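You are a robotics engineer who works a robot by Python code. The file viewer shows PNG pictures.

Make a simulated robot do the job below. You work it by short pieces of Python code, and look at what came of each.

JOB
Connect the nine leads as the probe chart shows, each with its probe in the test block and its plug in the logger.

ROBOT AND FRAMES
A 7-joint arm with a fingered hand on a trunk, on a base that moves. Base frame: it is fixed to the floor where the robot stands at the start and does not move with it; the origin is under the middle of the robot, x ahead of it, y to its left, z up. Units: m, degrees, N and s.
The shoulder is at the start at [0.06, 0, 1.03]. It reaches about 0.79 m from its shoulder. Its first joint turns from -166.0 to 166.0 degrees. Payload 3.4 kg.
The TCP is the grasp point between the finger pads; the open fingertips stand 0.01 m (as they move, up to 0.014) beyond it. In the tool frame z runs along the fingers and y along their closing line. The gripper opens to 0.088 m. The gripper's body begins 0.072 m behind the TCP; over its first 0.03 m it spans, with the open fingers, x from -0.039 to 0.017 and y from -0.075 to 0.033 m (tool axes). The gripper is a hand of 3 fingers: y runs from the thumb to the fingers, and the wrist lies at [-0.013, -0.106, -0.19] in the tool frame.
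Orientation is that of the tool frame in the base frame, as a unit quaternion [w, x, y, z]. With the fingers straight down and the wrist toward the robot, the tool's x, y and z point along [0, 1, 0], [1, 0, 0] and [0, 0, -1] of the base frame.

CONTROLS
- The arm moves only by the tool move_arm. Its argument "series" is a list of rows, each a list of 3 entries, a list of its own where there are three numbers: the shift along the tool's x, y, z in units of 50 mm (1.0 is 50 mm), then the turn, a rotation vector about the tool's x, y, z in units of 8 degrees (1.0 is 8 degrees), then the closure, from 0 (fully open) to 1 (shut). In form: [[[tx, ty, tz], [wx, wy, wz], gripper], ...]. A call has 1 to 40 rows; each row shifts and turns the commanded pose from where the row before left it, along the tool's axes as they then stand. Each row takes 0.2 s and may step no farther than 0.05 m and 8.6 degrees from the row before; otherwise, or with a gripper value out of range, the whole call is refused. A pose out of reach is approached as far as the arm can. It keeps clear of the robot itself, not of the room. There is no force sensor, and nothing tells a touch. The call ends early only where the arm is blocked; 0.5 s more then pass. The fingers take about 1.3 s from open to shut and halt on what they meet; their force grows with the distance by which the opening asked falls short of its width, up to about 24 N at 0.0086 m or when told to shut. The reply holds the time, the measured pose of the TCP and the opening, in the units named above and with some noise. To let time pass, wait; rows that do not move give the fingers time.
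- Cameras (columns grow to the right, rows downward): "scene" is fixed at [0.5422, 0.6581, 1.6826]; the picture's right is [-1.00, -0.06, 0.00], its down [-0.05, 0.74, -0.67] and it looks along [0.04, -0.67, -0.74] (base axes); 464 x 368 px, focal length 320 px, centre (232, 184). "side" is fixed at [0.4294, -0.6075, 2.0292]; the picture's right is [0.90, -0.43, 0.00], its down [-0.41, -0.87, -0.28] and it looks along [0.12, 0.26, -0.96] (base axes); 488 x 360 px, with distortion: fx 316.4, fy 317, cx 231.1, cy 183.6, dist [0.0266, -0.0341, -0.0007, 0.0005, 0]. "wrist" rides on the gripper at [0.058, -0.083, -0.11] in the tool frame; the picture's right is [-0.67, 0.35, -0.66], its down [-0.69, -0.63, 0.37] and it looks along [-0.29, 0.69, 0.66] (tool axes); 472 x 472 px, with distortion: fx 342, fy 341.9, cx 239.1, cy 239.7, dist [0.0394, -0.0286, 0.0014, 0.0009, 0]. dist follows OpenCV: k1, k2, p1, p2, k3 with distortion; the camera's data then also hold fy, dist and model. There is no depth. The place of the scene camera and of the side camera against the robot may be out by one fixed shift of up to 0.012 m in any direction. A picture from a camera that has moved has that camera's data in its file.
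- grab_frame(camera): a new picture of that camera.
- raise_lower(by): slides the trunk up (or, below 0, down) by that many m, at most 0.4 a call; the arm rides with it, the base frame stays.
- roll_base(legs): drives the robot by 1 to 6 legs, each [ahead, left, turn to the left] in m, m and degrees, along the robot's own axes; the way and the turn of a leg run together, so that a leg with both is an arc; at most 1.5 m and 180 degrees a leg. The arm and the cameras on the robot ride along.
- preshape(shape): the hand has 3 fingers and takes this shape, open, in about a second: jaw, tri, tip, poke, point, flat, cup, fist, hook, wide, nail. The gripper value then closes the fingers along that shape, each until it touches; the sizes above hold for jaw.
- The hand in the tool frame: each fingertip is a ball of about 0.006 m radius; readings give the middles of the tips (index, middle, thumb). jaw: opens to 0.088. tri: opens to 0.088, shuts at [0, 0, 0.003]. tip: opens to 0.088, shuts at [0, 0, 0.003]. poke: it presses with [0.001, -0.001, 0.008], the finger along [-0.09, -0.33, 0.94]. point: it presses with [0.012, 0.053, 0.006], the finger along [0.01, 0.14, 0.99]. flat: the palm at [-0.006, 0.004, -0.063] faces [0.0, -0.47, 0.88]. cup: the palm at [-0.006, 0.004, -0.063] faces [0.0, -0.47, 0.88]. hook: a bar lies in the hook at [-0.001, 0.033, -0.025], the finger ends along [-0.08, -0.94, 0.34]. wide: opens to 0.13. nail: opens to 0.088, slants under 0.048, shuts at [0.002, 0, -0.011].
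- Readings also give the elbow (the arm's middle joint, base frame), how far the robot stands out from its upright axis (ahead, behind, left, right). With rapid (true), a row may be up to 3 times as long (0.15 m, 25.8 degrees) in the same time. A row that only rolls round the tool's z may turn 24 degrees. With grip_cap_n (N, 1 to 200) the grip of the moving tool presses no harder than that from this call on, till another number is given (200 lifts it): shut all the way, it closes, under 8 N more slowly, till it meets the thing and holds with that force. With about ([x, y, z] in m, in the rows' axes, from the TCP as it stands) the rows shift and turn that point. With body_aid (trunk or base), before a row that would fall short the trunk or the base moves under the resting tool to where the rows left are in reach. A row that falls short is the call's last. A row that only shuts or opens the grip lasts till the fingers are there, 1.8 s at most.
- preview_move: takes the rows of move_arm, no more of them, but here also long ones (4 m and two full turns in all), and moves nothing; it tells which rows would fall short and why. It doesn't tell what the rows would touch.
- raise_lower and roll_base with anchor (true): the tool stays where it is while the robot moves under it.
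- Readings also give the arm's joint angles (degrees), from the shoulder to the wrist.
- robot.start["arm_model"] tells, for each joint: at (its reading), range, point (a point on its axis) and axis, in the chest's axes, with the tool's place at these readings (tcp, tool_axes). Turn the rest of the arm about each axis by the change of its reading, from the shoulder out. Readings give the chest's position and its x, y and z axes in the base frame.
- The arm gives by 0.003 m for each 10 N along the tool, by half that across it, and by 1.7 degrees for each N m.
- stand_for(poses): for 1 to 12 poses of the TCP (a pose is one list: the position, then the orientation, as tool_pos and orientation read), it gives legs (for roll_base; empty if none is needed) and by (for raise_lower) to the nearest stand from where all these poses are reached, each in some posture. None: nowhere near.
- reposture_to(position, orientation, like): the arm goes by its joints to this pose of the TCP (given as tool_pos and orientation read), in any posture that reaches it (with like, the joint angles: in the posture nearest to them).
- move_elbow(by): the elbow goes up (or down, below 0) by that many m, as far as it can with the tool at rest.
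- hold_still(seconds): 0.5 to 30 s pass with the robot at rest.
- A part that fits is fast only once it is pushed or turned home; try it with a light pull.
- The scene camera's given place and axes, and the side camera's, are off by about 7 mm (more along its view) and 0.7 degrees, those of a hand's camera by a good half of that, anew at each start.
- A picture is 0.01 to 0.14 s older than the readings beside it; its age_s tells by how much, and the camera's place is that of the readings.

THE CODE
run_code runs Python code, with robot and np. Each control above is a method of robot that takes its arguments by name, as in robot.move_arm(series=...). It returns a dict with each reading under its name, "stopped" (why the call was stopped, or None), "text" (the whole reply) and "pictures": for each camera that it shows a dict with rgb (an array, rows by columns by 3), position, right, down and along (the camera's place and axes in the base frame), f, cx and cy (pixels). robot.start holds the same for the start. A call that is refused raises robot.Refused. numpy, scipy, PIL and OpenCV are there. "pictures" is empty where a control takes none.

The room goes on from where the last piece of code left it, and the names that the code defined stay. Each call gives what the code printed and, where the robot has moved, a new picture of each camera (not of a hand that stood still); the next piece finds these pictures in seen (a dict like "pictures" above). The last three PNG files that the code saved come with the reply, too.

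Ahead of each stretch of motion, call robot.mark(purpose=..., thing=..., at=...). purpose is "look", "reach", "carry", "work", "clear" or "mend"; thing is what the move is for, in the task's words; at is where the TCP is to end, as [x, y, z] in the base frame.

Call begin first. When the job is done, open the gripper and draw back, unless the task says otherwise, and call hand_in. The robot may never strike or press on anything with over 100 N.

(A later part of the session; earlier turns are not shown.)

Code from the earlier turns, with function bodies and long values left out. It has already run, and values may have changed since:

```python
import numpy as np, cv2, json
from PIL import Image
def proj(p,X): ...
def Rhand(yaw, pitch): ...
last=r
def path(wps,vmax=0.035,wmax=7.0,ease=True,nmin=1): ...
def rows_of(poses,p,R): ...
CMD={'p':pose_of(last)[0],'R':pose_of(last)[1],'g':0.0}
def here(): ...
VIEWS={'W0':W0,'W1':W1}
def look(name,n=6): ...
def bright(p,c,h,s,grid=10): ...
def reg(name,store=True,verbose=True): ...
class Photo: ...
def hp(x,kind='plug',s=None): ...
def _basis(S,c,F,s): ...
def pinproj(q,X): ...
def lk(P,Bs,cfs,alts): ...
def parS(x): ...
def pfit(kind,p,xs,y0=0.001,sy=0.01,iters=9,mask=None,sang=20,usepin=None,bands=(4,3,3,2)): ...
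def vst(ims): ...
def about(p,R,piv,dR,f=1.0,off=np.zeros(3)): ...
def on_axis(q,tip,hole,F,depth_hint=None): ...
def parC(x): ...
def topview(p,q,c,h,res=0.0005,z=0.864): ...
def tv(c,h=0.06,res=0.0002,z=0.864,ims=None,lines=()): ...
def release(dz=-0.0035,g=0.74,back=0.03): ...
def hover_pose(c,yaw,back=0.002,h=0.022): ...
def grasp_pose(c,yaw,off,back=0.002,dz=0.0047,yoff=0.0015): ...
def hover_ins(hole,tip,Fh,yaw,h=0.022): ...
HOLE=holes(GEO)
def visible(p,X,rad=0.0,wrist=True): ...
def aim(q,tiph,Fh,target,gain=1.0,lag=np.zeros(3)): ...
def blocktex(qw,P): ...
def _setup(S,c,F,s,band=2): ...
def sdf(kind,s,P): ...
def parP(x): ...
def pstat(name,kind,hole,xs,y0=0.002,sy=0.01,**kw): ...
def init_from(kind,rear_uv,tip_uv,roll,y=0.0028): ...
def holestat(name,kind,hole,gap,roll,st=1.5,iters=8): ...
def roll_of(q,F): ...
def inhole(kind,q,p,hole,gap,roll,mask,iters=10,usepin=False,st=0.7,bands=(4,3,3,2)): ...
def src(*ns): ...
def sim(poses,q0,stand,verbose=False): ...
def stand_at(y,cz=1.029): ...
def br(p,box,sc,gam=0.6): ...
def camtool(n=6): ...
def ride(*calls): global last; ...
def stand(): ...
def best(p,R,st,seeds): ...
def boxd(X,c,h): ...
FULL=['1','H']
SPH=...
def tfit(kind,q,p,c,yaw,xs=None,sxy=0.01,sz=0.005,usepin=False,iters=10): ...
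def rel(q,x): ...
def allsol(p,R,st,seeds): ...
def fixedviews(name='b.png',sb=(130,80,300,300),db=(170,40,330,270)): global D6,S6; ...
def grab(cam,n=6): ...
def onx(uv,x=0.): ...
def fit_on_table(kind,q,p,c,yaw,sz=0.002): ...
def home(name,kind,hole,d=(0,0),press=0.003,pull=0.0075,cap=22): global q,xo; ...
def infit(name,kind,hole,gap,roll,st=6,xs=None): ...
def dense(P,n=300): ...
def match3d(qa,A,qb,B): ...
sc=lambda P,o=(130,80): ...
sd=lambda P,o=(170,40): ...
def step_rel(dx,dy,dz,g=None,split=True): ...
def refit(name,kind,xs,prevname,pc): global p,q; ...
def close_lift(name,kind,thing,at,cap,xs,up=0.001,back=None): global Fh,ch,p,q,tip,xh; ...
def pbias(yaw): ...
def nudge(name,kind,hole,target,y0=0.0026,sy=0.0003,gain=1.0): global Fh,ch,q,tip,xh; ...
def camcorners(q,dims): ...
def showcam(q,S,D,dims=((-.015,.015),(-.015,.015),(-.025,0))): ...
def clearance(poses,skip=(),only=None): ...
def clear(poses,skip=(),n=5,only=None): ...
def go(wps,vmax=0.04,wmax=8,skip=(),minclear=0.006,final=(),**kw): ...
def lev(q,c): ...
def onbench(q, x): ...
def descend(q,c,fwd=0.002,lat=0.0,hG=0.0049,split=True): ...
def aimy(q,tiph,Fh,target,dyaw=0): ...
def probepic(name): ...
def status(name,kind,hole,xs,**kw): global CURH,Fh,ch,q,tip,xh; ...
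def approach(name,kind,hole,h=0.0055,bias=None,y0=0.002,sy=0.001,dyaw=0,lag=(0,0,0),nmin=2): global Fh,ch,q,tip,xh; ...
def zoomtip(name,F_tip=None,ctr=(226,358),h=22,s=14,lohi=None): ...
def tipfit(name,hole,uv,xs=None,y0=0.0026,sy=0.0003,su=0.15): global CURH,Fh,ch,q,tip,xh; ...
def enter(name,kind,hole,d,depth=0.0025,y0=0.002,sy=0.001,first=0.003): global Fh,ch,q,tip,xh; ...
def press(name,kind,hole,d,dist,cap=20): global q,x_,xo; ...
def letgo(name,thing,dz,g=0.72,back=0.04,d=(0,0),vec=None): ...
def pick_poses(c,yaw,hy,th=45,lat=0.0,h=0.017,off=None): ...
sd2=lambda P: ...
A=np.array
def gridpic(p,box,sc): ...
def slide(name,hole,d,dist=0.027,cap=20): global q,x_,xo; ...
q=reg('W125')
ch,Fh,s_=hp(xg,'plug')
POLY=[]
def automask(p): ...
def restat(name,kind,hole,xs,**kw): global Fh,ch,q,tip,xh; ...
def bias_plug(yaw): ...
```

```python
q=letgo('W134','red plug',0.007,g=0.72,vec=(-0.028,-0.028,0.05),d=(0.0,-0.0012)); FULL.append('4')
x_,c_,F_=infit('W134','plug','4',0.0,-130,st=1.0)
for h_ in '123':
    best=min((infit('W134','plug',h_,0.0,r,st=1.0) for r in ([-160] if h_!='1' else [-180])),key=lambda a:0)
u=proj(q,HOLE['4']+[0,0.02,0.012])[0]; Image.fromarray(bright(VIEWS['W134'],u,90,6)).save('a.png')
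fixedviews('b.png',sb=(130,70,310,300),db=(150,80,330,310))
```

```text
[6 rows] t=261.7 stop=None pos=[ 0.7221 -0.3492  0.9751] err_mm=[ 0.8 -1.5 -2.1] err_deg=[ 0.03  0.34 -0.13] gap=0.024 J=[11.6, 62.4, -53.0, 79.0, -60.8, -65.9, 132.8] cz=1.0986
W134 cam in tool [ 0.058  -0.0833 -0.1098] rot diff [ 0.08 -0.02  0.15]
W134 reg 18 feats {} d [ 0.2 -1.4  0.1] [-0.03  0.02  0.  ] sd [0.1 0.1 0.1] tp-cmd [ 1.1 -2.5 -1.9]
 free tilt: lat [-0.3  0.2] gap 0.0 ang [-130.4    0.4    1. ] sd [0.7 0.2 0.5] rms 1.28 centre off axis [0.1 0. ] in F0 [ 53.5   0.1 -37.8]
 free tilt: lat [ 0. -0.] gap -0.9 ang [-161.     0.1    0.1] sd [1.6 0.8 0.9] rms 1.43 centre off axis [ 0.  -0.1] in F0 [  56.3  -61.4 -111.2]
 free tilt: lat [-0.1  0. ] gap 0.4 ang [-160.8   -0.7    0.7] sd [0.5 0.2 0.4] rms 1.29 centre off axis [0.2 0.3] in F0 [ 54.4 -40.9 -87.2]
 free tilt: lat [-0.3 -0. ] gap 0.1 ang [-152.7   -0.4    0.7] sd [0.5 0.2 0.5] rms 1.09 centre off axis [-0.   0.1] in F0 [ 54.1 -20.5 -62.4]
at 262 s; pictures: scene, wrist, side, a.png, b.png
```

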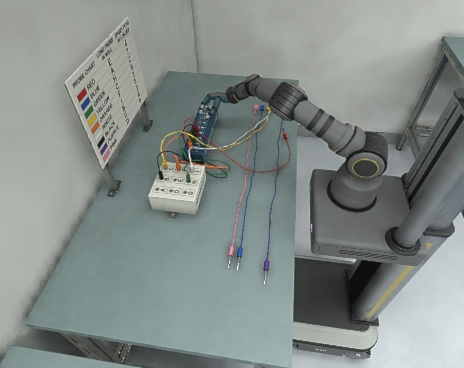

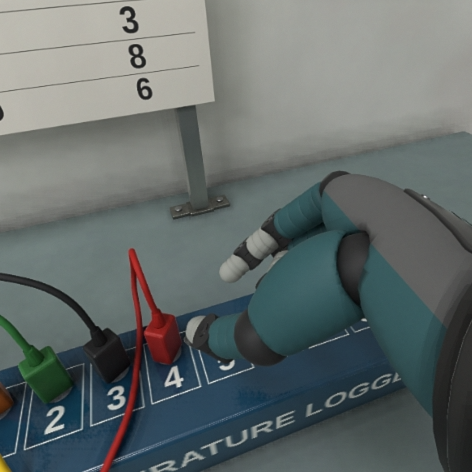

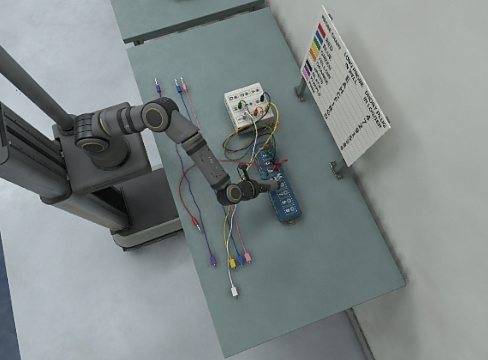

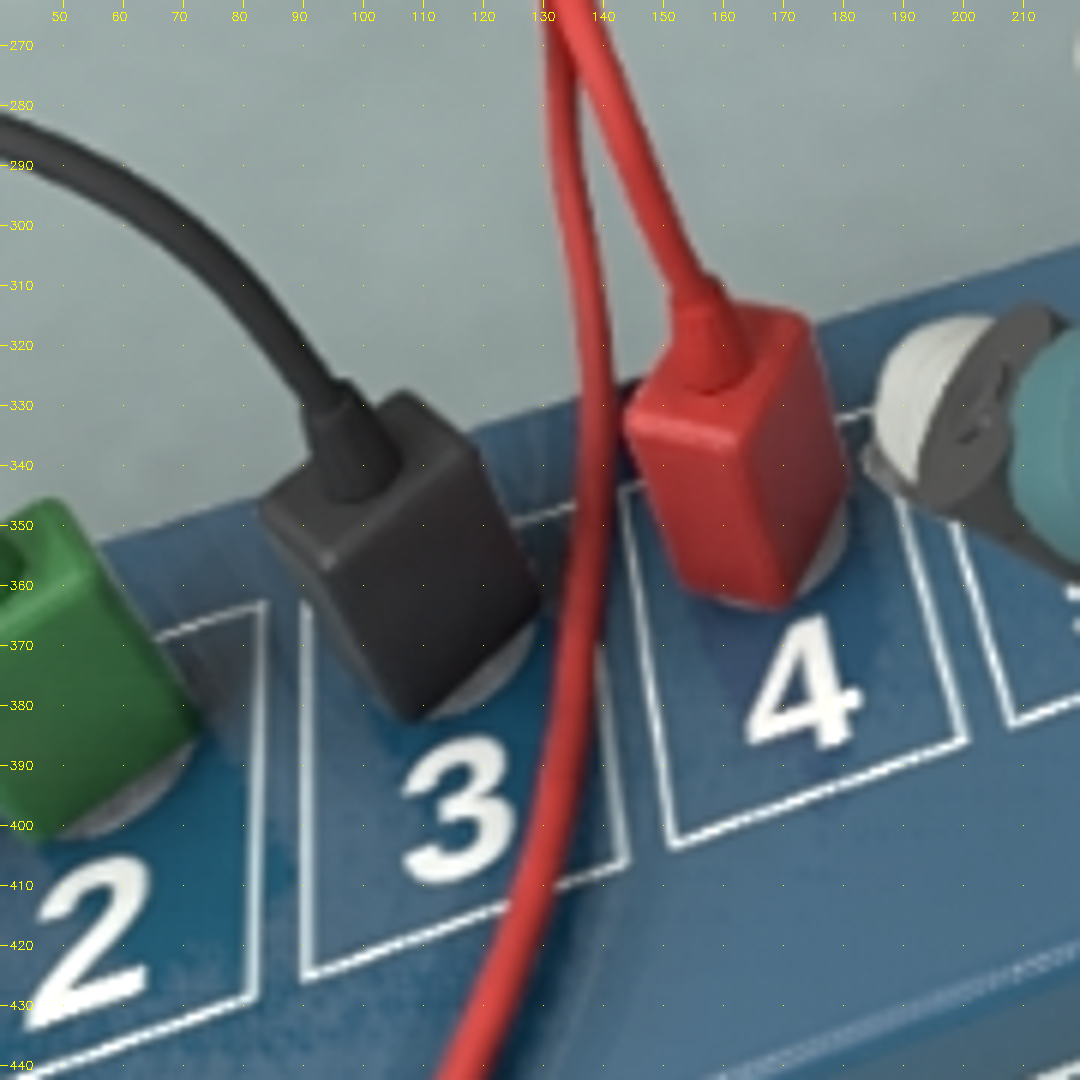

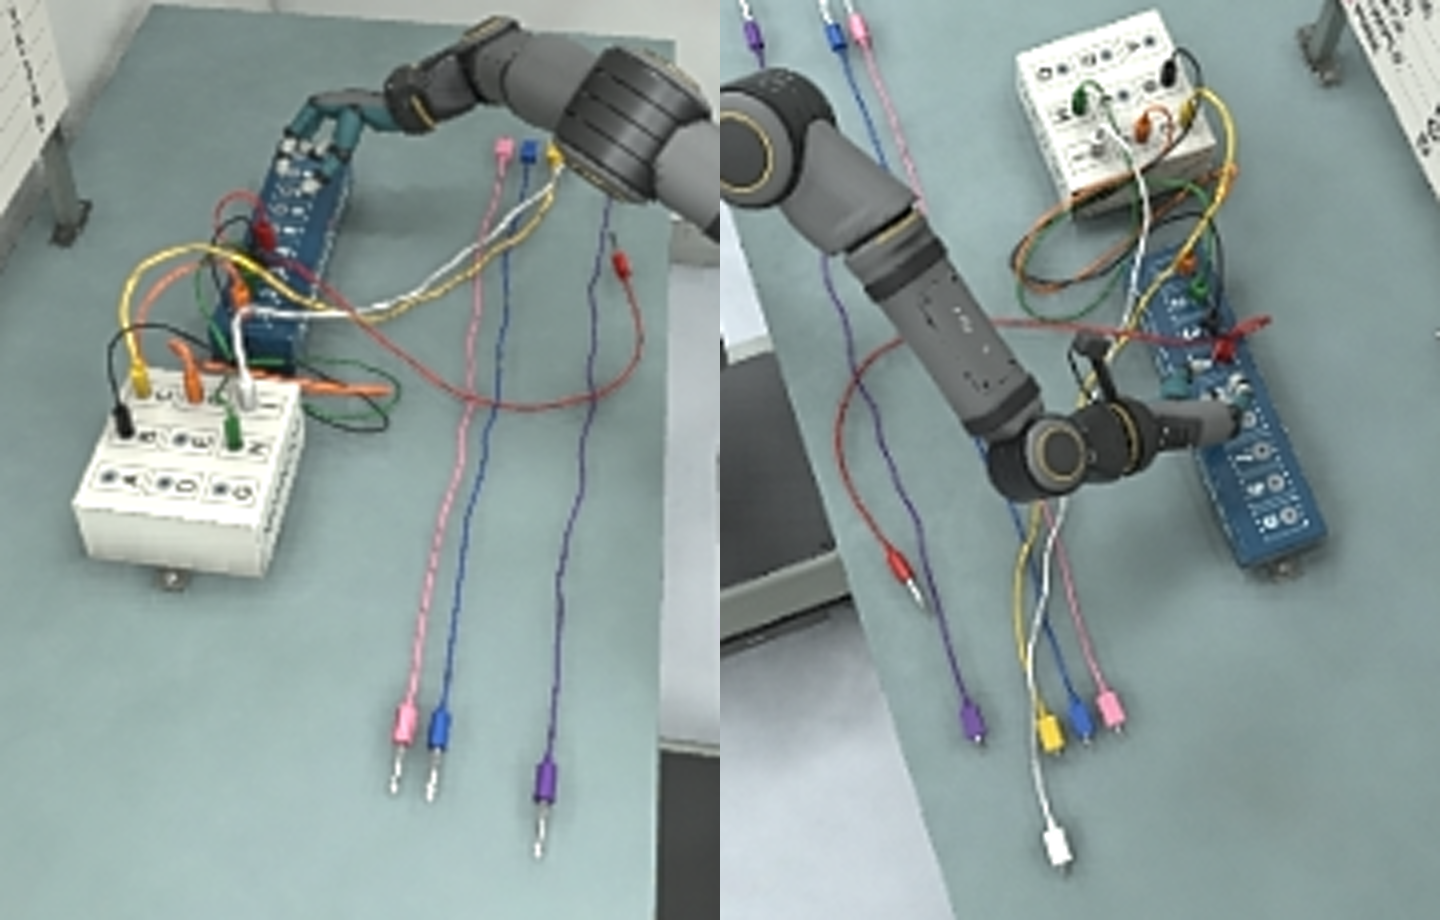

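```python
S6=grab('scene',12); D6=grab('side',12)
Image.fromarray(np.vstack([tv((0.41,-0.37),h=0.07,res=0.0002,z=0.866,ims=(S6,D6)),tv((0.44,-0.65),h=0.07,res=0.0002,z=0.866,ims=(S6,D6))])).save('a.png')
Image.fromarray(tv((0.28,-0.15),h=0.28,res=0.0008,z=0.945,ims=(S6,D6))).save('b.png')
```

```text
at 262 s; pictures: a.png, b.png
```

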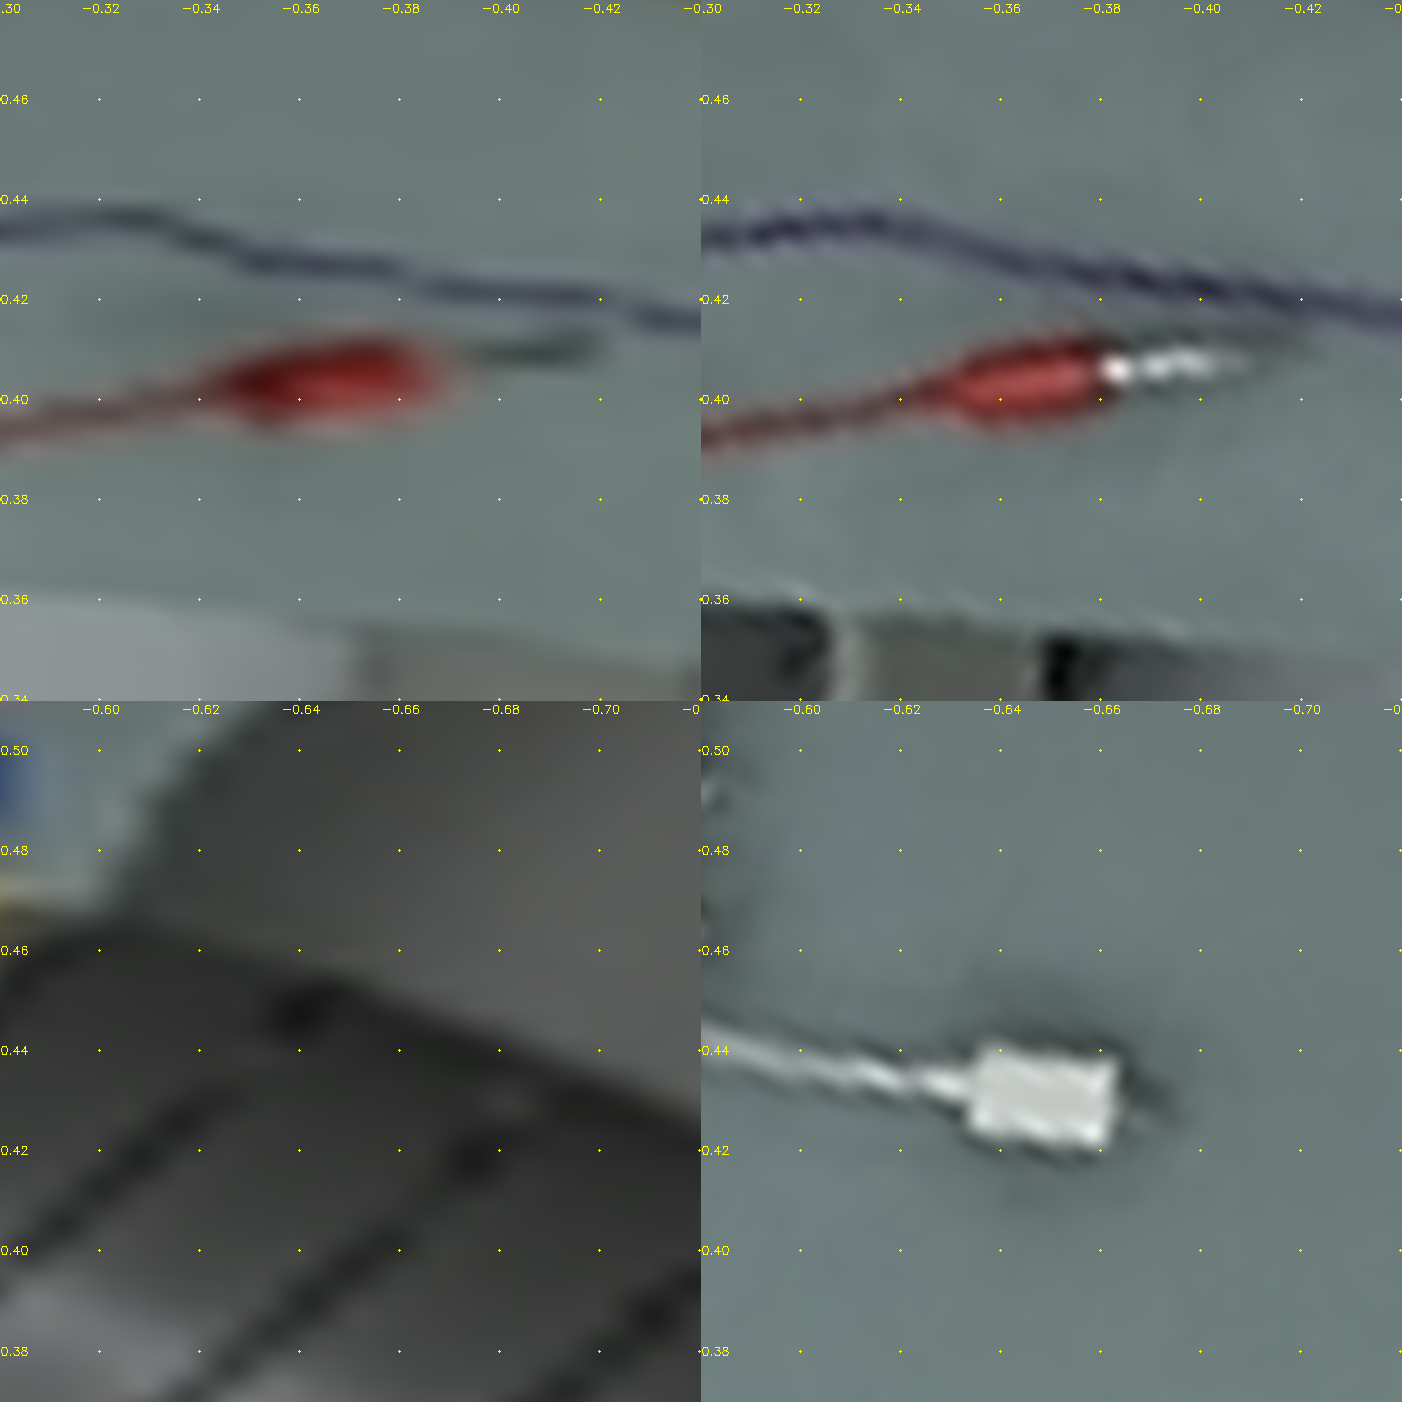

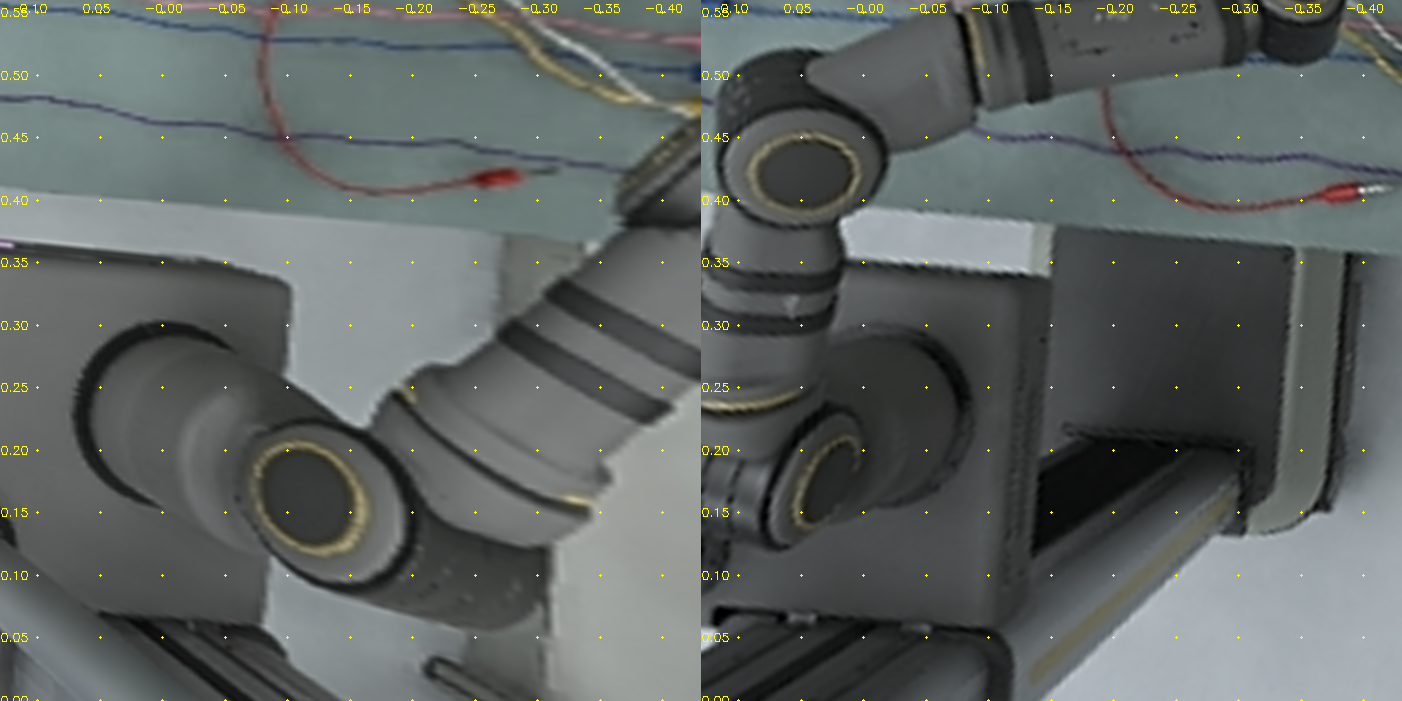

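```python
print(robot.start['arm_model']['range'])
for nm,c,yaw,hy in (('red',A([0.4035,-0.366]),-81,-81),('red',A([0.4035,-0.366]),-81,-91),('white',A([0.4307,-0.648]),-97,-97)):
    ph,pg,Rg=pick_poses(c,yaw,hy,lat=0.0,h=0.017)
    mid=A((0.58,-0.40,0.985)) if nm=='red' else A((0.58,-0.48,0.985))
    wps=[(mid,Rhand(60,85),0.77),(ph+[0.004,0.015,0.028],Rg,0.77),(ph,Rg,0.77)]
    ps=path([here()]+wps,vmax=0.04,wmax=8); print(nm,hy); _=sim(ps[::3]+[(pg,Rg,1)],last['joint angles'],stand(),True)
    print(robot.preview_move(series=rows_of(ps+[(pg,Rg,0.72)],CMD['p'],CMD['R']))['text'][:600])
```

```text
[[-164.0, 164.0], [-84.0, 118.0], [-147.0, 147.0], [2.0, 147.0], [-164.0, 164.0], [-115.0, 115.0], [-172.0, 172.0]]
red -81
[ 0.709 -0.355  0.979] [ 12.  62. -55.  80. -63. -67. 131.] 0.0 [ 0.44 -0.1   1.21]
[ 0.638 -0.39   0.984] [  9.  60. -66.  83. -76. -69. 122.] 0.0 [ 0.44 -0.09  1.22]
[ 0.569 -0.399  0.985] [  0.  58. -76.  95. -83. -65. 103.] 0.0 [ 0.45 -0.06  1.23]
[ 0.491 -0.377  0.971] [-10.  53. -83. 120. -72. -62.  61.] 0.0 [ 0.44 -0.02  1.25]
[ 0.423 -0.348  0.938] [-12.  55. -83. 141. -54. -72.  17.] 0.0 [ 0.44 -0.01  1.25]
[ 0.399 -0.357  0.885] [  2.  63. -67. 141. -39. -84.  -7.] 0.0 [ 0.46 -0.07  1.2 ]
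[ 0.4   -0.36   0.868] [  4.  66. -63. 139. -36. -84.  -8.] 0.0 [ 0.46 -0.08  1.19]
every row is in reach
fingertips at the last pose, as now bent (base frame): [[0.42, -0.358, 0.865], [0.395, -0.337, 0.901], [0.383, -0.364, 0.866]]
red -91
[ 0.709 -0.356  0.979] [ 12.  62. -55.  80. -63. -67. 131.] 0.0 [ 0.44 -0.1   1.21]
[ 0.637 -0.391  0.984] [  9.  60. -67.  82. -77. -69. 122.] 0.0 [ 0.44 -0.09  1.22]
[ 0.564 -0.399  0.984] [ -1.  58. -77.  96. -83. -64. 102.] 0.0 [ 0.45 -0.06  1.23]
[ 0.478 -0.371  0.966] [-15.  53. -85. 125. -70. -59.  58.] 0.0 [ 0.44 -0.    1.25]
[ 0.411 -0.343  0.925] [-18.  60. -81. 146. -42. -69.  14.] 0.0 [0.45 0.01 1.22]
[ 0.401 -0.36   0.868] [ -5.  69. -65. 142. -26. -76.   2.] 0.0 [ 0.47 -0.04  1.18]
every row is in reach
fingertips at the last pose, as now bent (base frame): [[0.42, -0.362, 0.865], [0.4, -0.336, 0.901], [0.383, -0.361, 0.866]]
white -97
[ 0.709 -0.359  0.979] [ 12.  62. -55.  79. -63. -67. 132.] 0.0 [ 0.44 -0.1   1.2 ]
[ 0.637 -0.426  0.984] [ 17.  64. -65.  71. -76. -70. 125.] 0.0 [ 0.43 -0.13  1.2 ]
[ 0.569 -0.49   0.985] [ 22.  67. -73.  67. -82. -69. 112.] 0.0 [ 0.43 -0.14  1.19]
[ 0.495 -0.552  0.966] [ 25.  69. -73.  74. -73. -61.  79.] 0.0 [ 0.42 -0.16  1.18]
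[ 0.439 -0.611  0.925] [ 32.  76. -69.  76. -54. -55.  42.] 0.0 [ 0.41 -0.18  1.15]
[ 0.428 -0.642  0.868] [ 40.  85. -65.  65. -45. -51.  32.] 0.0 [ 0.39 -0.21  1.11]
every row is in reach
fingertips at the last pose, as now bent (base frame): [[0.446, -0.645, 0.864], [0.429, -0.618, 0.899], [0.41, -0.641, 0.864]]
at 262 s; pictures: scene, wrist, side
```

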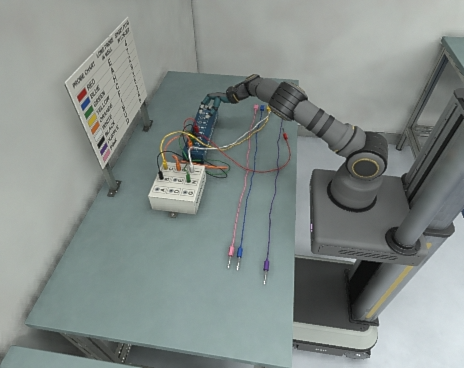

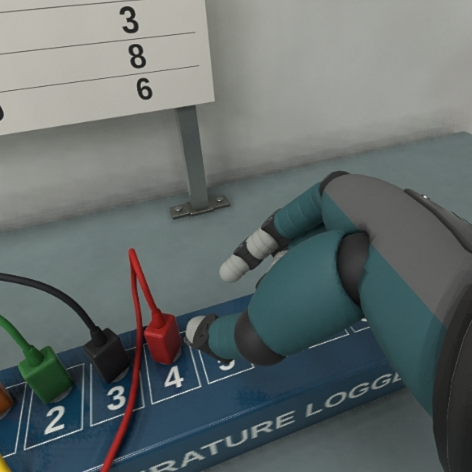

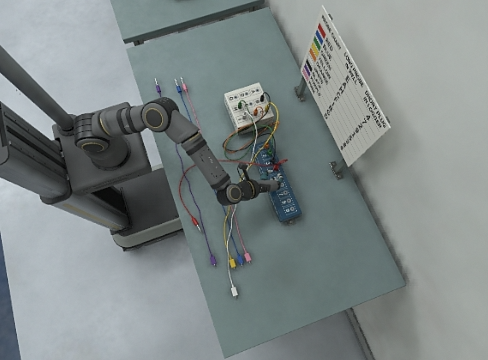

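```python
c=A([0.4035,-0.366]); OFF=A([0.002,-0.001,-0.001])
ph,pg,Rg=pick_poses(c,-81,-81,lat=0.0,h=0.017)
robot.mark(purpose='reach',thing='red probe',at=list(pg))
go([(A((0.57,-0.40,0.975)),Rhand(65,88),0.77),(ph+[0.02,0.0,0.026],Rg,0.77),(ph,Rg,0.77)],final=[(pg,Rg,0.77)],minclear=0.001,grip_cap_n=12)
p=look('W135',10); q=reg('W135'); x,a=fit_on_table('probe',q,p,c,-81); print(lev(q,x)[0]*1000,last['fingertips'])
Image.fromarray(vst([a,bright(p,(210,320),80,5)])).save('a.png')
```

```text
clear mm: [(17, 'tcp', 'table', 15), (28, 'thumb2', 'table', 15), (36, 'index', 'table', 15), (41, 'thumb', 'table', 15), (47, 'mid2', 'table', 15)]
clear mm: [(11, 'thumb2', 'table', 0), (19, 'index', 'table', 0), (24, 'thumb', 'table', 0), (30, 'mid2', 'table', 0), (32, 'mid', 'table', 0)]
[16 rows] t=265.4 stop=None pos=[ 0.4009 -0.3575  0.8833] err_mm=[ 0.5  0.5 -1.8] err_deg=[ 0.28  0.43 -0.39] gap=0.0203 J=[-0.7, 68.4, -68.5, 140.5, -36.1, -85.3, -2.5] cz=1.0994
W135 cam in tool [ 0.0582 -0.0841 -0.1072] rot diff [0.16 0.09 0.2 ]
W135 reg 5 feats {'t2': 0.16, 't3': 0.07, 't4': 0.11, 't5': 0.09, 't6': 0.1} d [0.6 0.5 0.8] [ 0.02 -0.03  0.02] sd [1.  0.5 0.5] tp-cmd [ 0.6 -0.6 -3.2]
edge [  0.4032  -0.3668   0.8649 -81.1335] 0.27 83  photo [  0.4027  -0.3662   0.8649 -82.256 ] sd [0.0005 0.0006 0.0003 0.2384] rms 1.32
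[  5.62     0.6047 -14.9298] [[-0.0002, 0.0159, 0.0031], [-0.007, -0.0026, -0.0402], [0.0, -0.0176, 0.003]]
at 265 s; pictures: scene, wrist, side, a.png
```

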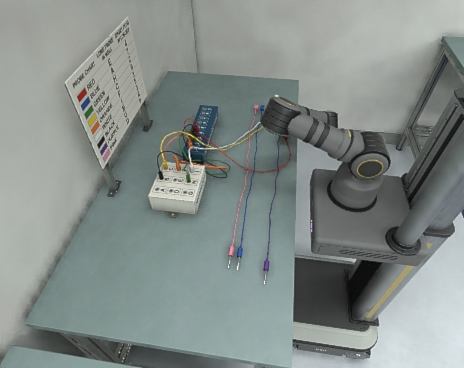

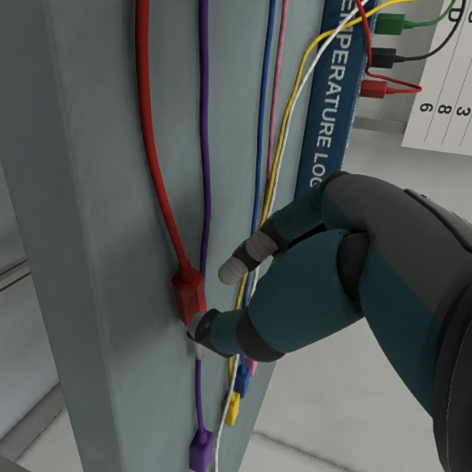

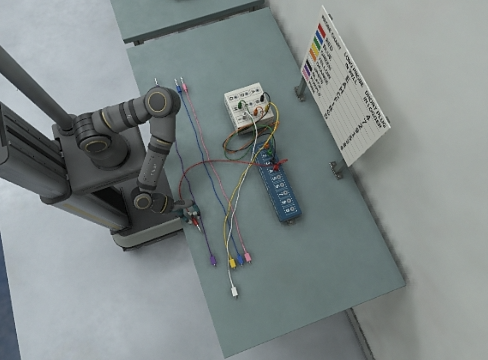

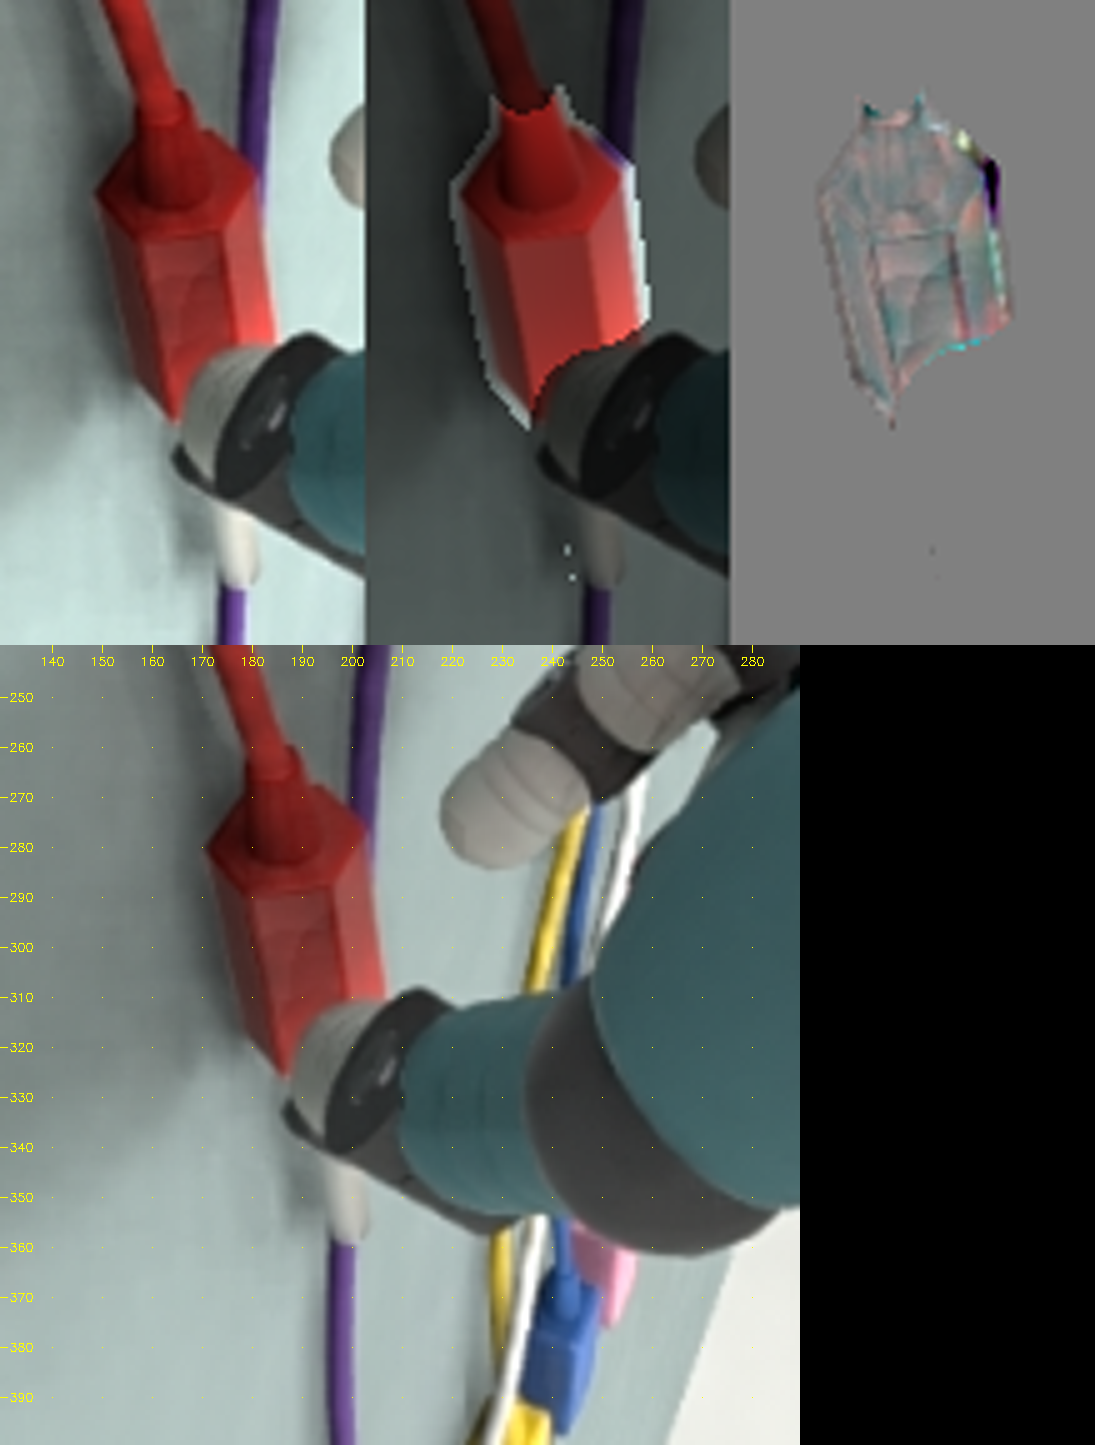

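```python
pc=CMD['p'].copy()
descend(q,x,fwd=0.0065,lat=-0.0004,hG=0.0048)
xs=refit('W136','probe',[x],'W135',pc)
```

```text
end relative to pinch [  5.6   0.6 -14.9]
step [0.9 1.  0. ] -16.6
clear mm: [(11, 'thumb2', 'table', 1), (20, 'index', 'table', 1)]
[2 rows] t=266.3 stop=None pos=[ 0.4011 -0.3573  0.8691] err_mm=[-0.1 -0.4  0.6] err_deg=[ 0.22  0.2  -0.3 ] gap=0.02 J=[0.3, 70.5, -65.4, 139.9, -32.7, -85.9, -3.6] cz=1.0995
W136 cam in tool [ 0.0591 -0.081  -0.1105] rot diff [-0.08  0.02  0.  ]
 lag change [0.5 0.7 3.3]
photo [  0.4044  -0.3664   0.865  -82.794 ] sd [0.0008 0.0008 0.0003 0.789 ] rms 1.09
centre in F0 [ 7.6  0.6 -1.5]
at 266 s; pictures: scene, wrist, side, a.png
```

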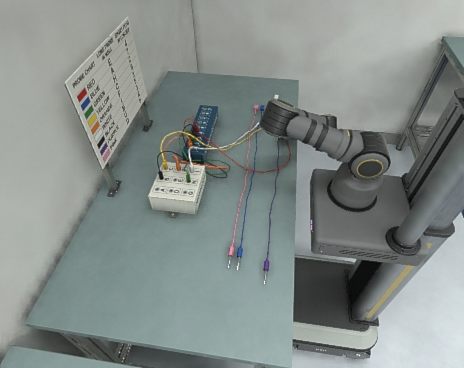

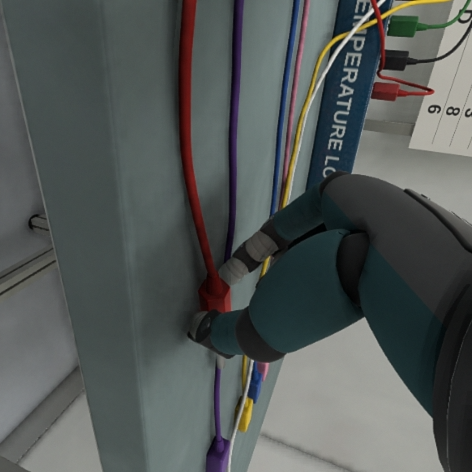

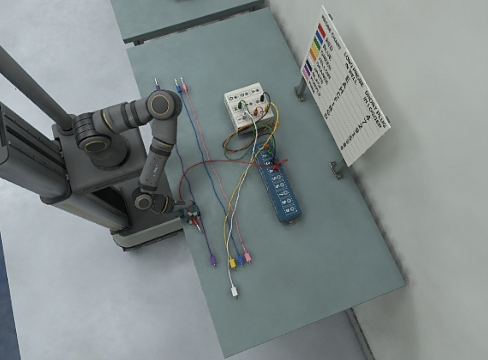

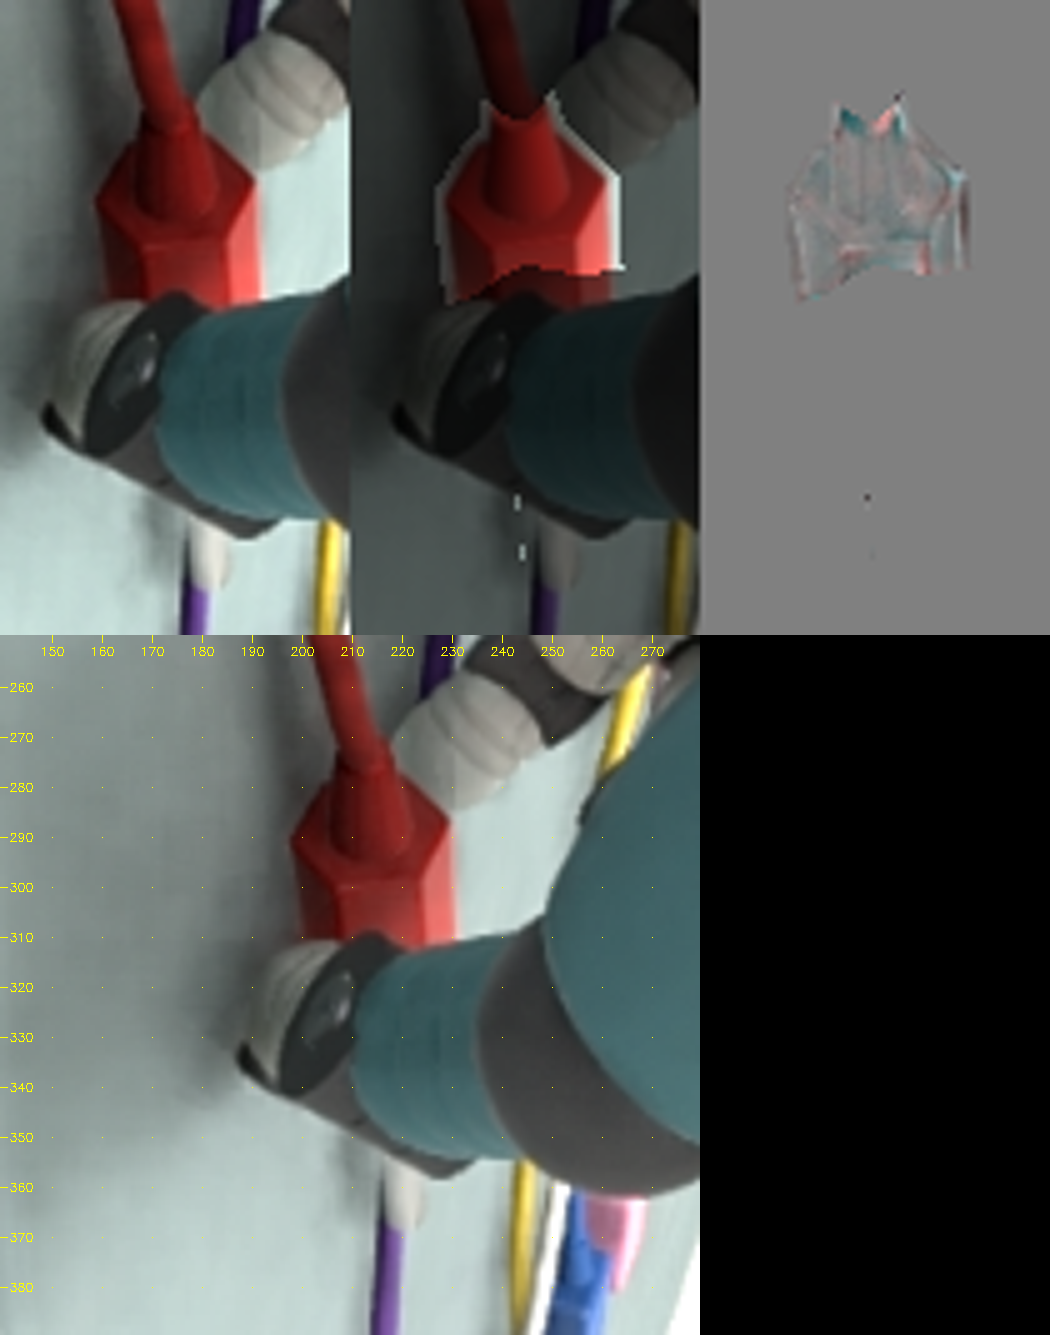

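```python
close_lift('W137','probe','red probe to well E',HOLE['E']+[0,0,0.02],13,[[0.0065,0.0026,-0.0005,r,0,0] for r in(-22,0,22)],up=-0.0003); print(last['fingertips'])
```

```text
[2 rows] t=267.3 stop=None pos=[ 0.403  -0.3558  0.868 ] err_mm=[ 1.8  1.1 -0.2] err_deg=[ 0.23  0.05 -0.24] gap=0.0166 J=[0.3, 70.5, -65.3, 139.8, -32.7, -85.9, -3.6] cz=1.0993
[3 rows] t=268.4 stop=None pos=[ 0.4011 -0.3437  0.9087] err_mm=[ 1.7  1.4 -1.8] err_deg=[ 0.5   0.3  -0.33] gap=0.0136 J=[-6.2, 65.4, -74.7, 144.8, -40.2, -85.0, -0.5] cz=1.0993
W137 cam in tool [ 0.0588 -0.0814 -0.109 ] rot diff [ 0.06  0.06 -0.21]
mm [ 5.3  1.4 -0.1] deg [-19.6  -0.7  -0.4] sd [0.6 0.5 0.2] [0.7 0.1 0.3] rms 1.64 tip [59.2  1.1  0.6]
mm [ 6.7  2.8 -0.8] deg [-15.1  -0.9  -1. ] sd [0.8 0.6 0.3] [0.7 0.1 0.3] rms 1.7 tip [60.7  1.9  0.2]
mm [ 2.5 -0.7  0.9] deg [35.3 -0.1  0.5] sd [0.8 0.6 0.3] [0.7 0.2 0.2] rms 1.72 tip [56.5 -0.3  1.1]
[[-0.0001, 0.0108, 0.0028], [-0.0064, -0.0019, -0.0487], [0.0002, -0.0117, 0.0019]]
at 268 s; pictures: scene, wrist, side, a.png
```

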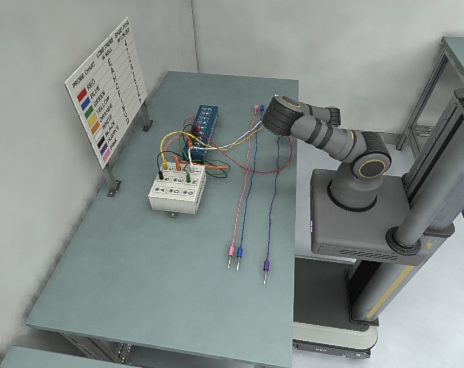

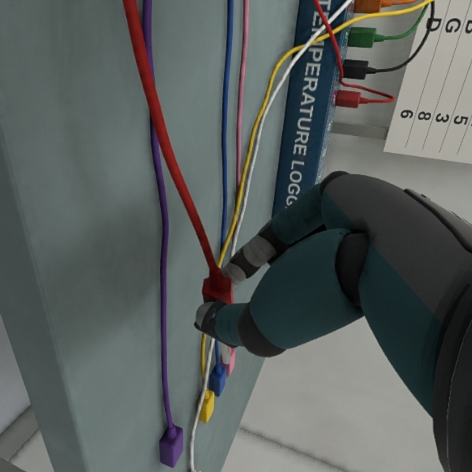

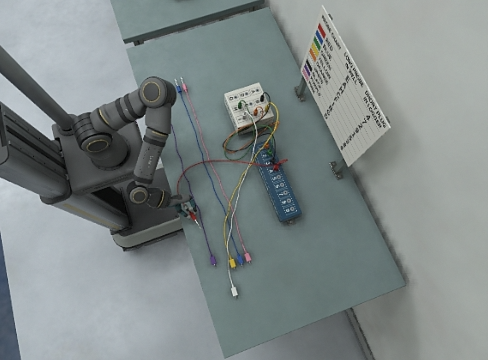

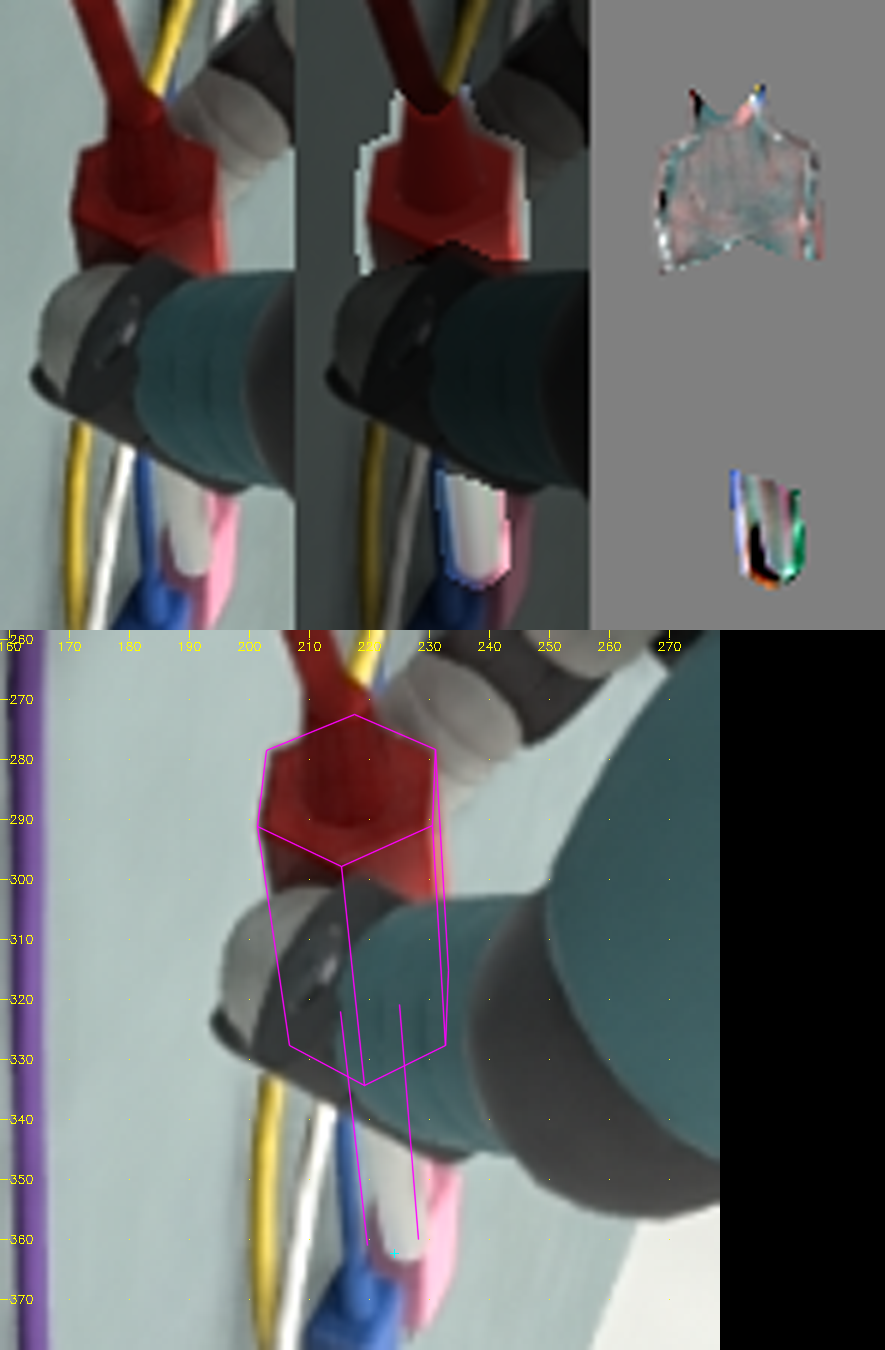

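```python
xg=A([0.0062,0.0026,-0.0007,-22,-5,-1]); ch,Fh,s_=hp(xg,'probe'); tip=ch+Fh[:,0]*(s_['L']/2+s_['pin'])
OFF=A([0.003,-0.002,-0.001])
for yw in (6,10,14,18,22):
    pi,Ri=hover_ins('E',tip,Fh,yw,h=0.024); o=clearance([(pi+OFF+[0,0,-0.03],Ri,1),(pi+OFF+[0,0,-0.066],Ri,1)],only=[k for k in SPH if k!='tcp'])
    print('  ',yw,[(round(a*1000,1),b,c) for a,b,c,d in o[:4]])
pi,Ri=hover_ins('E',tip,Fh,15,h=0.024)
wps=[(A((0.475,-0.335,0.965)),Rhand(82,108),1),(A((0.585,-0.25,1.025)),Rhand(45,64),1),(A((0.70,-0.095,1.07)),Rhand(18,43),1),(pi+[-0.008,-0.002,0.045],Ri,1),(pi,Ri,1)]
ps=path([here()]+wps,vmax=0.035,wmax=7.5); clear(ps); _=sim(ps[::2]+[(pi+[0,0,-0.066],Ri,1)],last['joint angles'],stand(),True)
```

```text
6 [(np.float64(-0.4), 'mid2', 'H'), (np.float64(1.3), 'mid', 'I'), (np.float64(8.8), 'index', 'F'), (np.float64(11.1), 'mid', 'H')]
   10 [(np.float64(0.6), 'mid', 'I'), (np.float64(1.0), 'mid2', 'H'), (np.float64(6.9), 'index', 'F'), (np.float64(10.8), 'thumb', 'H')]
   14 [(np.float64(0.5), 'mid', 'I'), (np.float64(2.8), 'mid2', 'H'), (np.float64(5.2), 'index', 'F'), (np.float64(8.7), 'thumb', 'H')]
   18 [(np.float64(1.0), 'mid', 'I'), (np.float64(3.9), 'index', 'F'), (np.float64(4.8), 'mid2', 'H'), (np.float64(6.9), 'thumb', 'H')]
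   22 [(np.float64(2.1), 'mid', 'I'), (np.float64(3.1), 'index', 'F'), (np.float64(5.5), 'thumb', 'H'), (np.float64(6.9), 'mid2', 'H')]
clear mm: [(50, 'tcp', 'table', 0), (59, 'tcp', 'H', 22), (60, 'thumb2', 'table', 0), (62, 'thumb2', 'H', 22), (63, 'mid', 'I', 22)]
[ 0.409 -0.345  0.918] [ -9.  63. -78. 144. -44. -82.   5.] 0.0 [ 0.46 -0.02  1.21]
[ 0.444 -0.341  0.944] [-17.  58. -86. 137. -60. -70.  31.] 0.0 [0.45 0.01 1.24]
[ 0.477 -0.334  0.966] [-20.  55. -89. 128. -74. -66.  58.] 0.0 [0.44 0.02 1.25]
[ 0.506 -0.322  0.984] [-21.  53. -90. 124. -79. -66.  77.] 0.0 [0.43 0.02 1.26]
[ 0.532 -0.301  0.999] [-24.  50. -90. 122. -81. -66.  95.] 0.0 [0.42 0.03 1.27]
[ 0.56  -0.275  1.013] [-29.  49. -92. 123. -81. -66. 112.] 0.0 [0.42 0.04 1.27]
[ 0.592 -0.242  1.029] [-37.  47. -94. 124. -79. -63. 129.] 0.0 [0.4  0.07 1.28]
[ 0.63  -0.189  1.049] [ -56.   50. -100.  130.  -74.  -53.  145.] 0.0 [0.37 0.12 1.27]
[ 0.667 -0.134  1.065] [ -71.   55. -102.  131.  -73.  -42.  166.] 0.0 [0.34 0.17 1.25]
[ 0.712 -0.084  1.07 ] [-79.  31. -88. 125. -78.  -6. 172.] 0.0 [0.29 0.11 1.32]
[ 0.768 -0.046  1.062] [-61.  29. -62. 112. -71.   8. 169.] 0.0 [0.33 0.09 1.32]
[ 0.78  -0.042  1.015] [-64.  48. -69. 111. -58.  -4. 172.] 0.0 [0.35 0.15 1.26]
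[ 0.78  -0.042  0.949] [-65.  67. -70. 111. -41. -13. 172.] 0.0 [0.37 0.19 1.19]
at 268 s; pictures: none, as the robot has not moved
```

```python
pi,Ri=hover_ins('E',tip,Fh,19,h=0.026)
wps=[(A((0.475,-0.335,0.965)),Rhand(82,108),1),(A((0.585,-0.25,1.025)),Rhand(47,64),1),(A((0.70,-0.095,1.068)),Rhand(22,44),1),(pi+[-0.008,-0.002,0.042],Ri,1),(pi,Ri,1)]
go(wps,vmax=0.035,wmax=7.5,final=[(pi+[0,0,-0.03],Ri,1),(pi+[0,0,-0.066],Ri,1)],minclear=-0.003)
status('W138','probe','E',xg,y0=0.0026,sy=0.0003)
fixedviews('b.png',sb=(140,110,270,220),db=(190,70,320,180))
```

```text
clear mm: [(50, 'tcp', 'table', 0), (60, 'thumb2', 'table', 0), (60, 'tcp', 'H', 22), (63, 'thumb2', 'H', 22), (65, 'mid', 'I', 22)]
clear mm: [(2, 'mid', 'I', 1), (5, 'mid2', 'H', 1), (8, 'index', 'F', 1), (10, 'thumb', 'H', 1), (11, 'thumb2', 'H', 1)]
[23 rows] t=274.3 stop=None pos=[ 0.7841 -0.0435  1.0176] err_mm=[ 4.4 -1.2  0.3] err_deg=[0.2  0.46 0.05] gap=0.0107 J=[-62.4, 49.2, -69.5, 110.7, -54.6, -9.5, 166.5] cz=1.1004
W138 cam in tool [ 0.0567 -0.0826 -0.1089] rot diff [0.17 0.03 0.08]
 tp-cmd [ 5.4 -1.7 -0.4]
mm [ 7.1  2.8 -1.1] deg [-24.6  -8.5   0.1] sd [0.4 0.3 0.1] [0.9 0.2 0.2] rms 1.8 tip [60.5  4.5  6.6]
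  W138 tip-hole [ 0.3 -2.3 25.8] axis [-0.047 -0.047 -0.998] sight line meets top at [ 11.7 -12.1] thumb (array([ 1, -1]), 0.96)
at 274 s; pictures: scene, wrist, side, a.png, b.png
```

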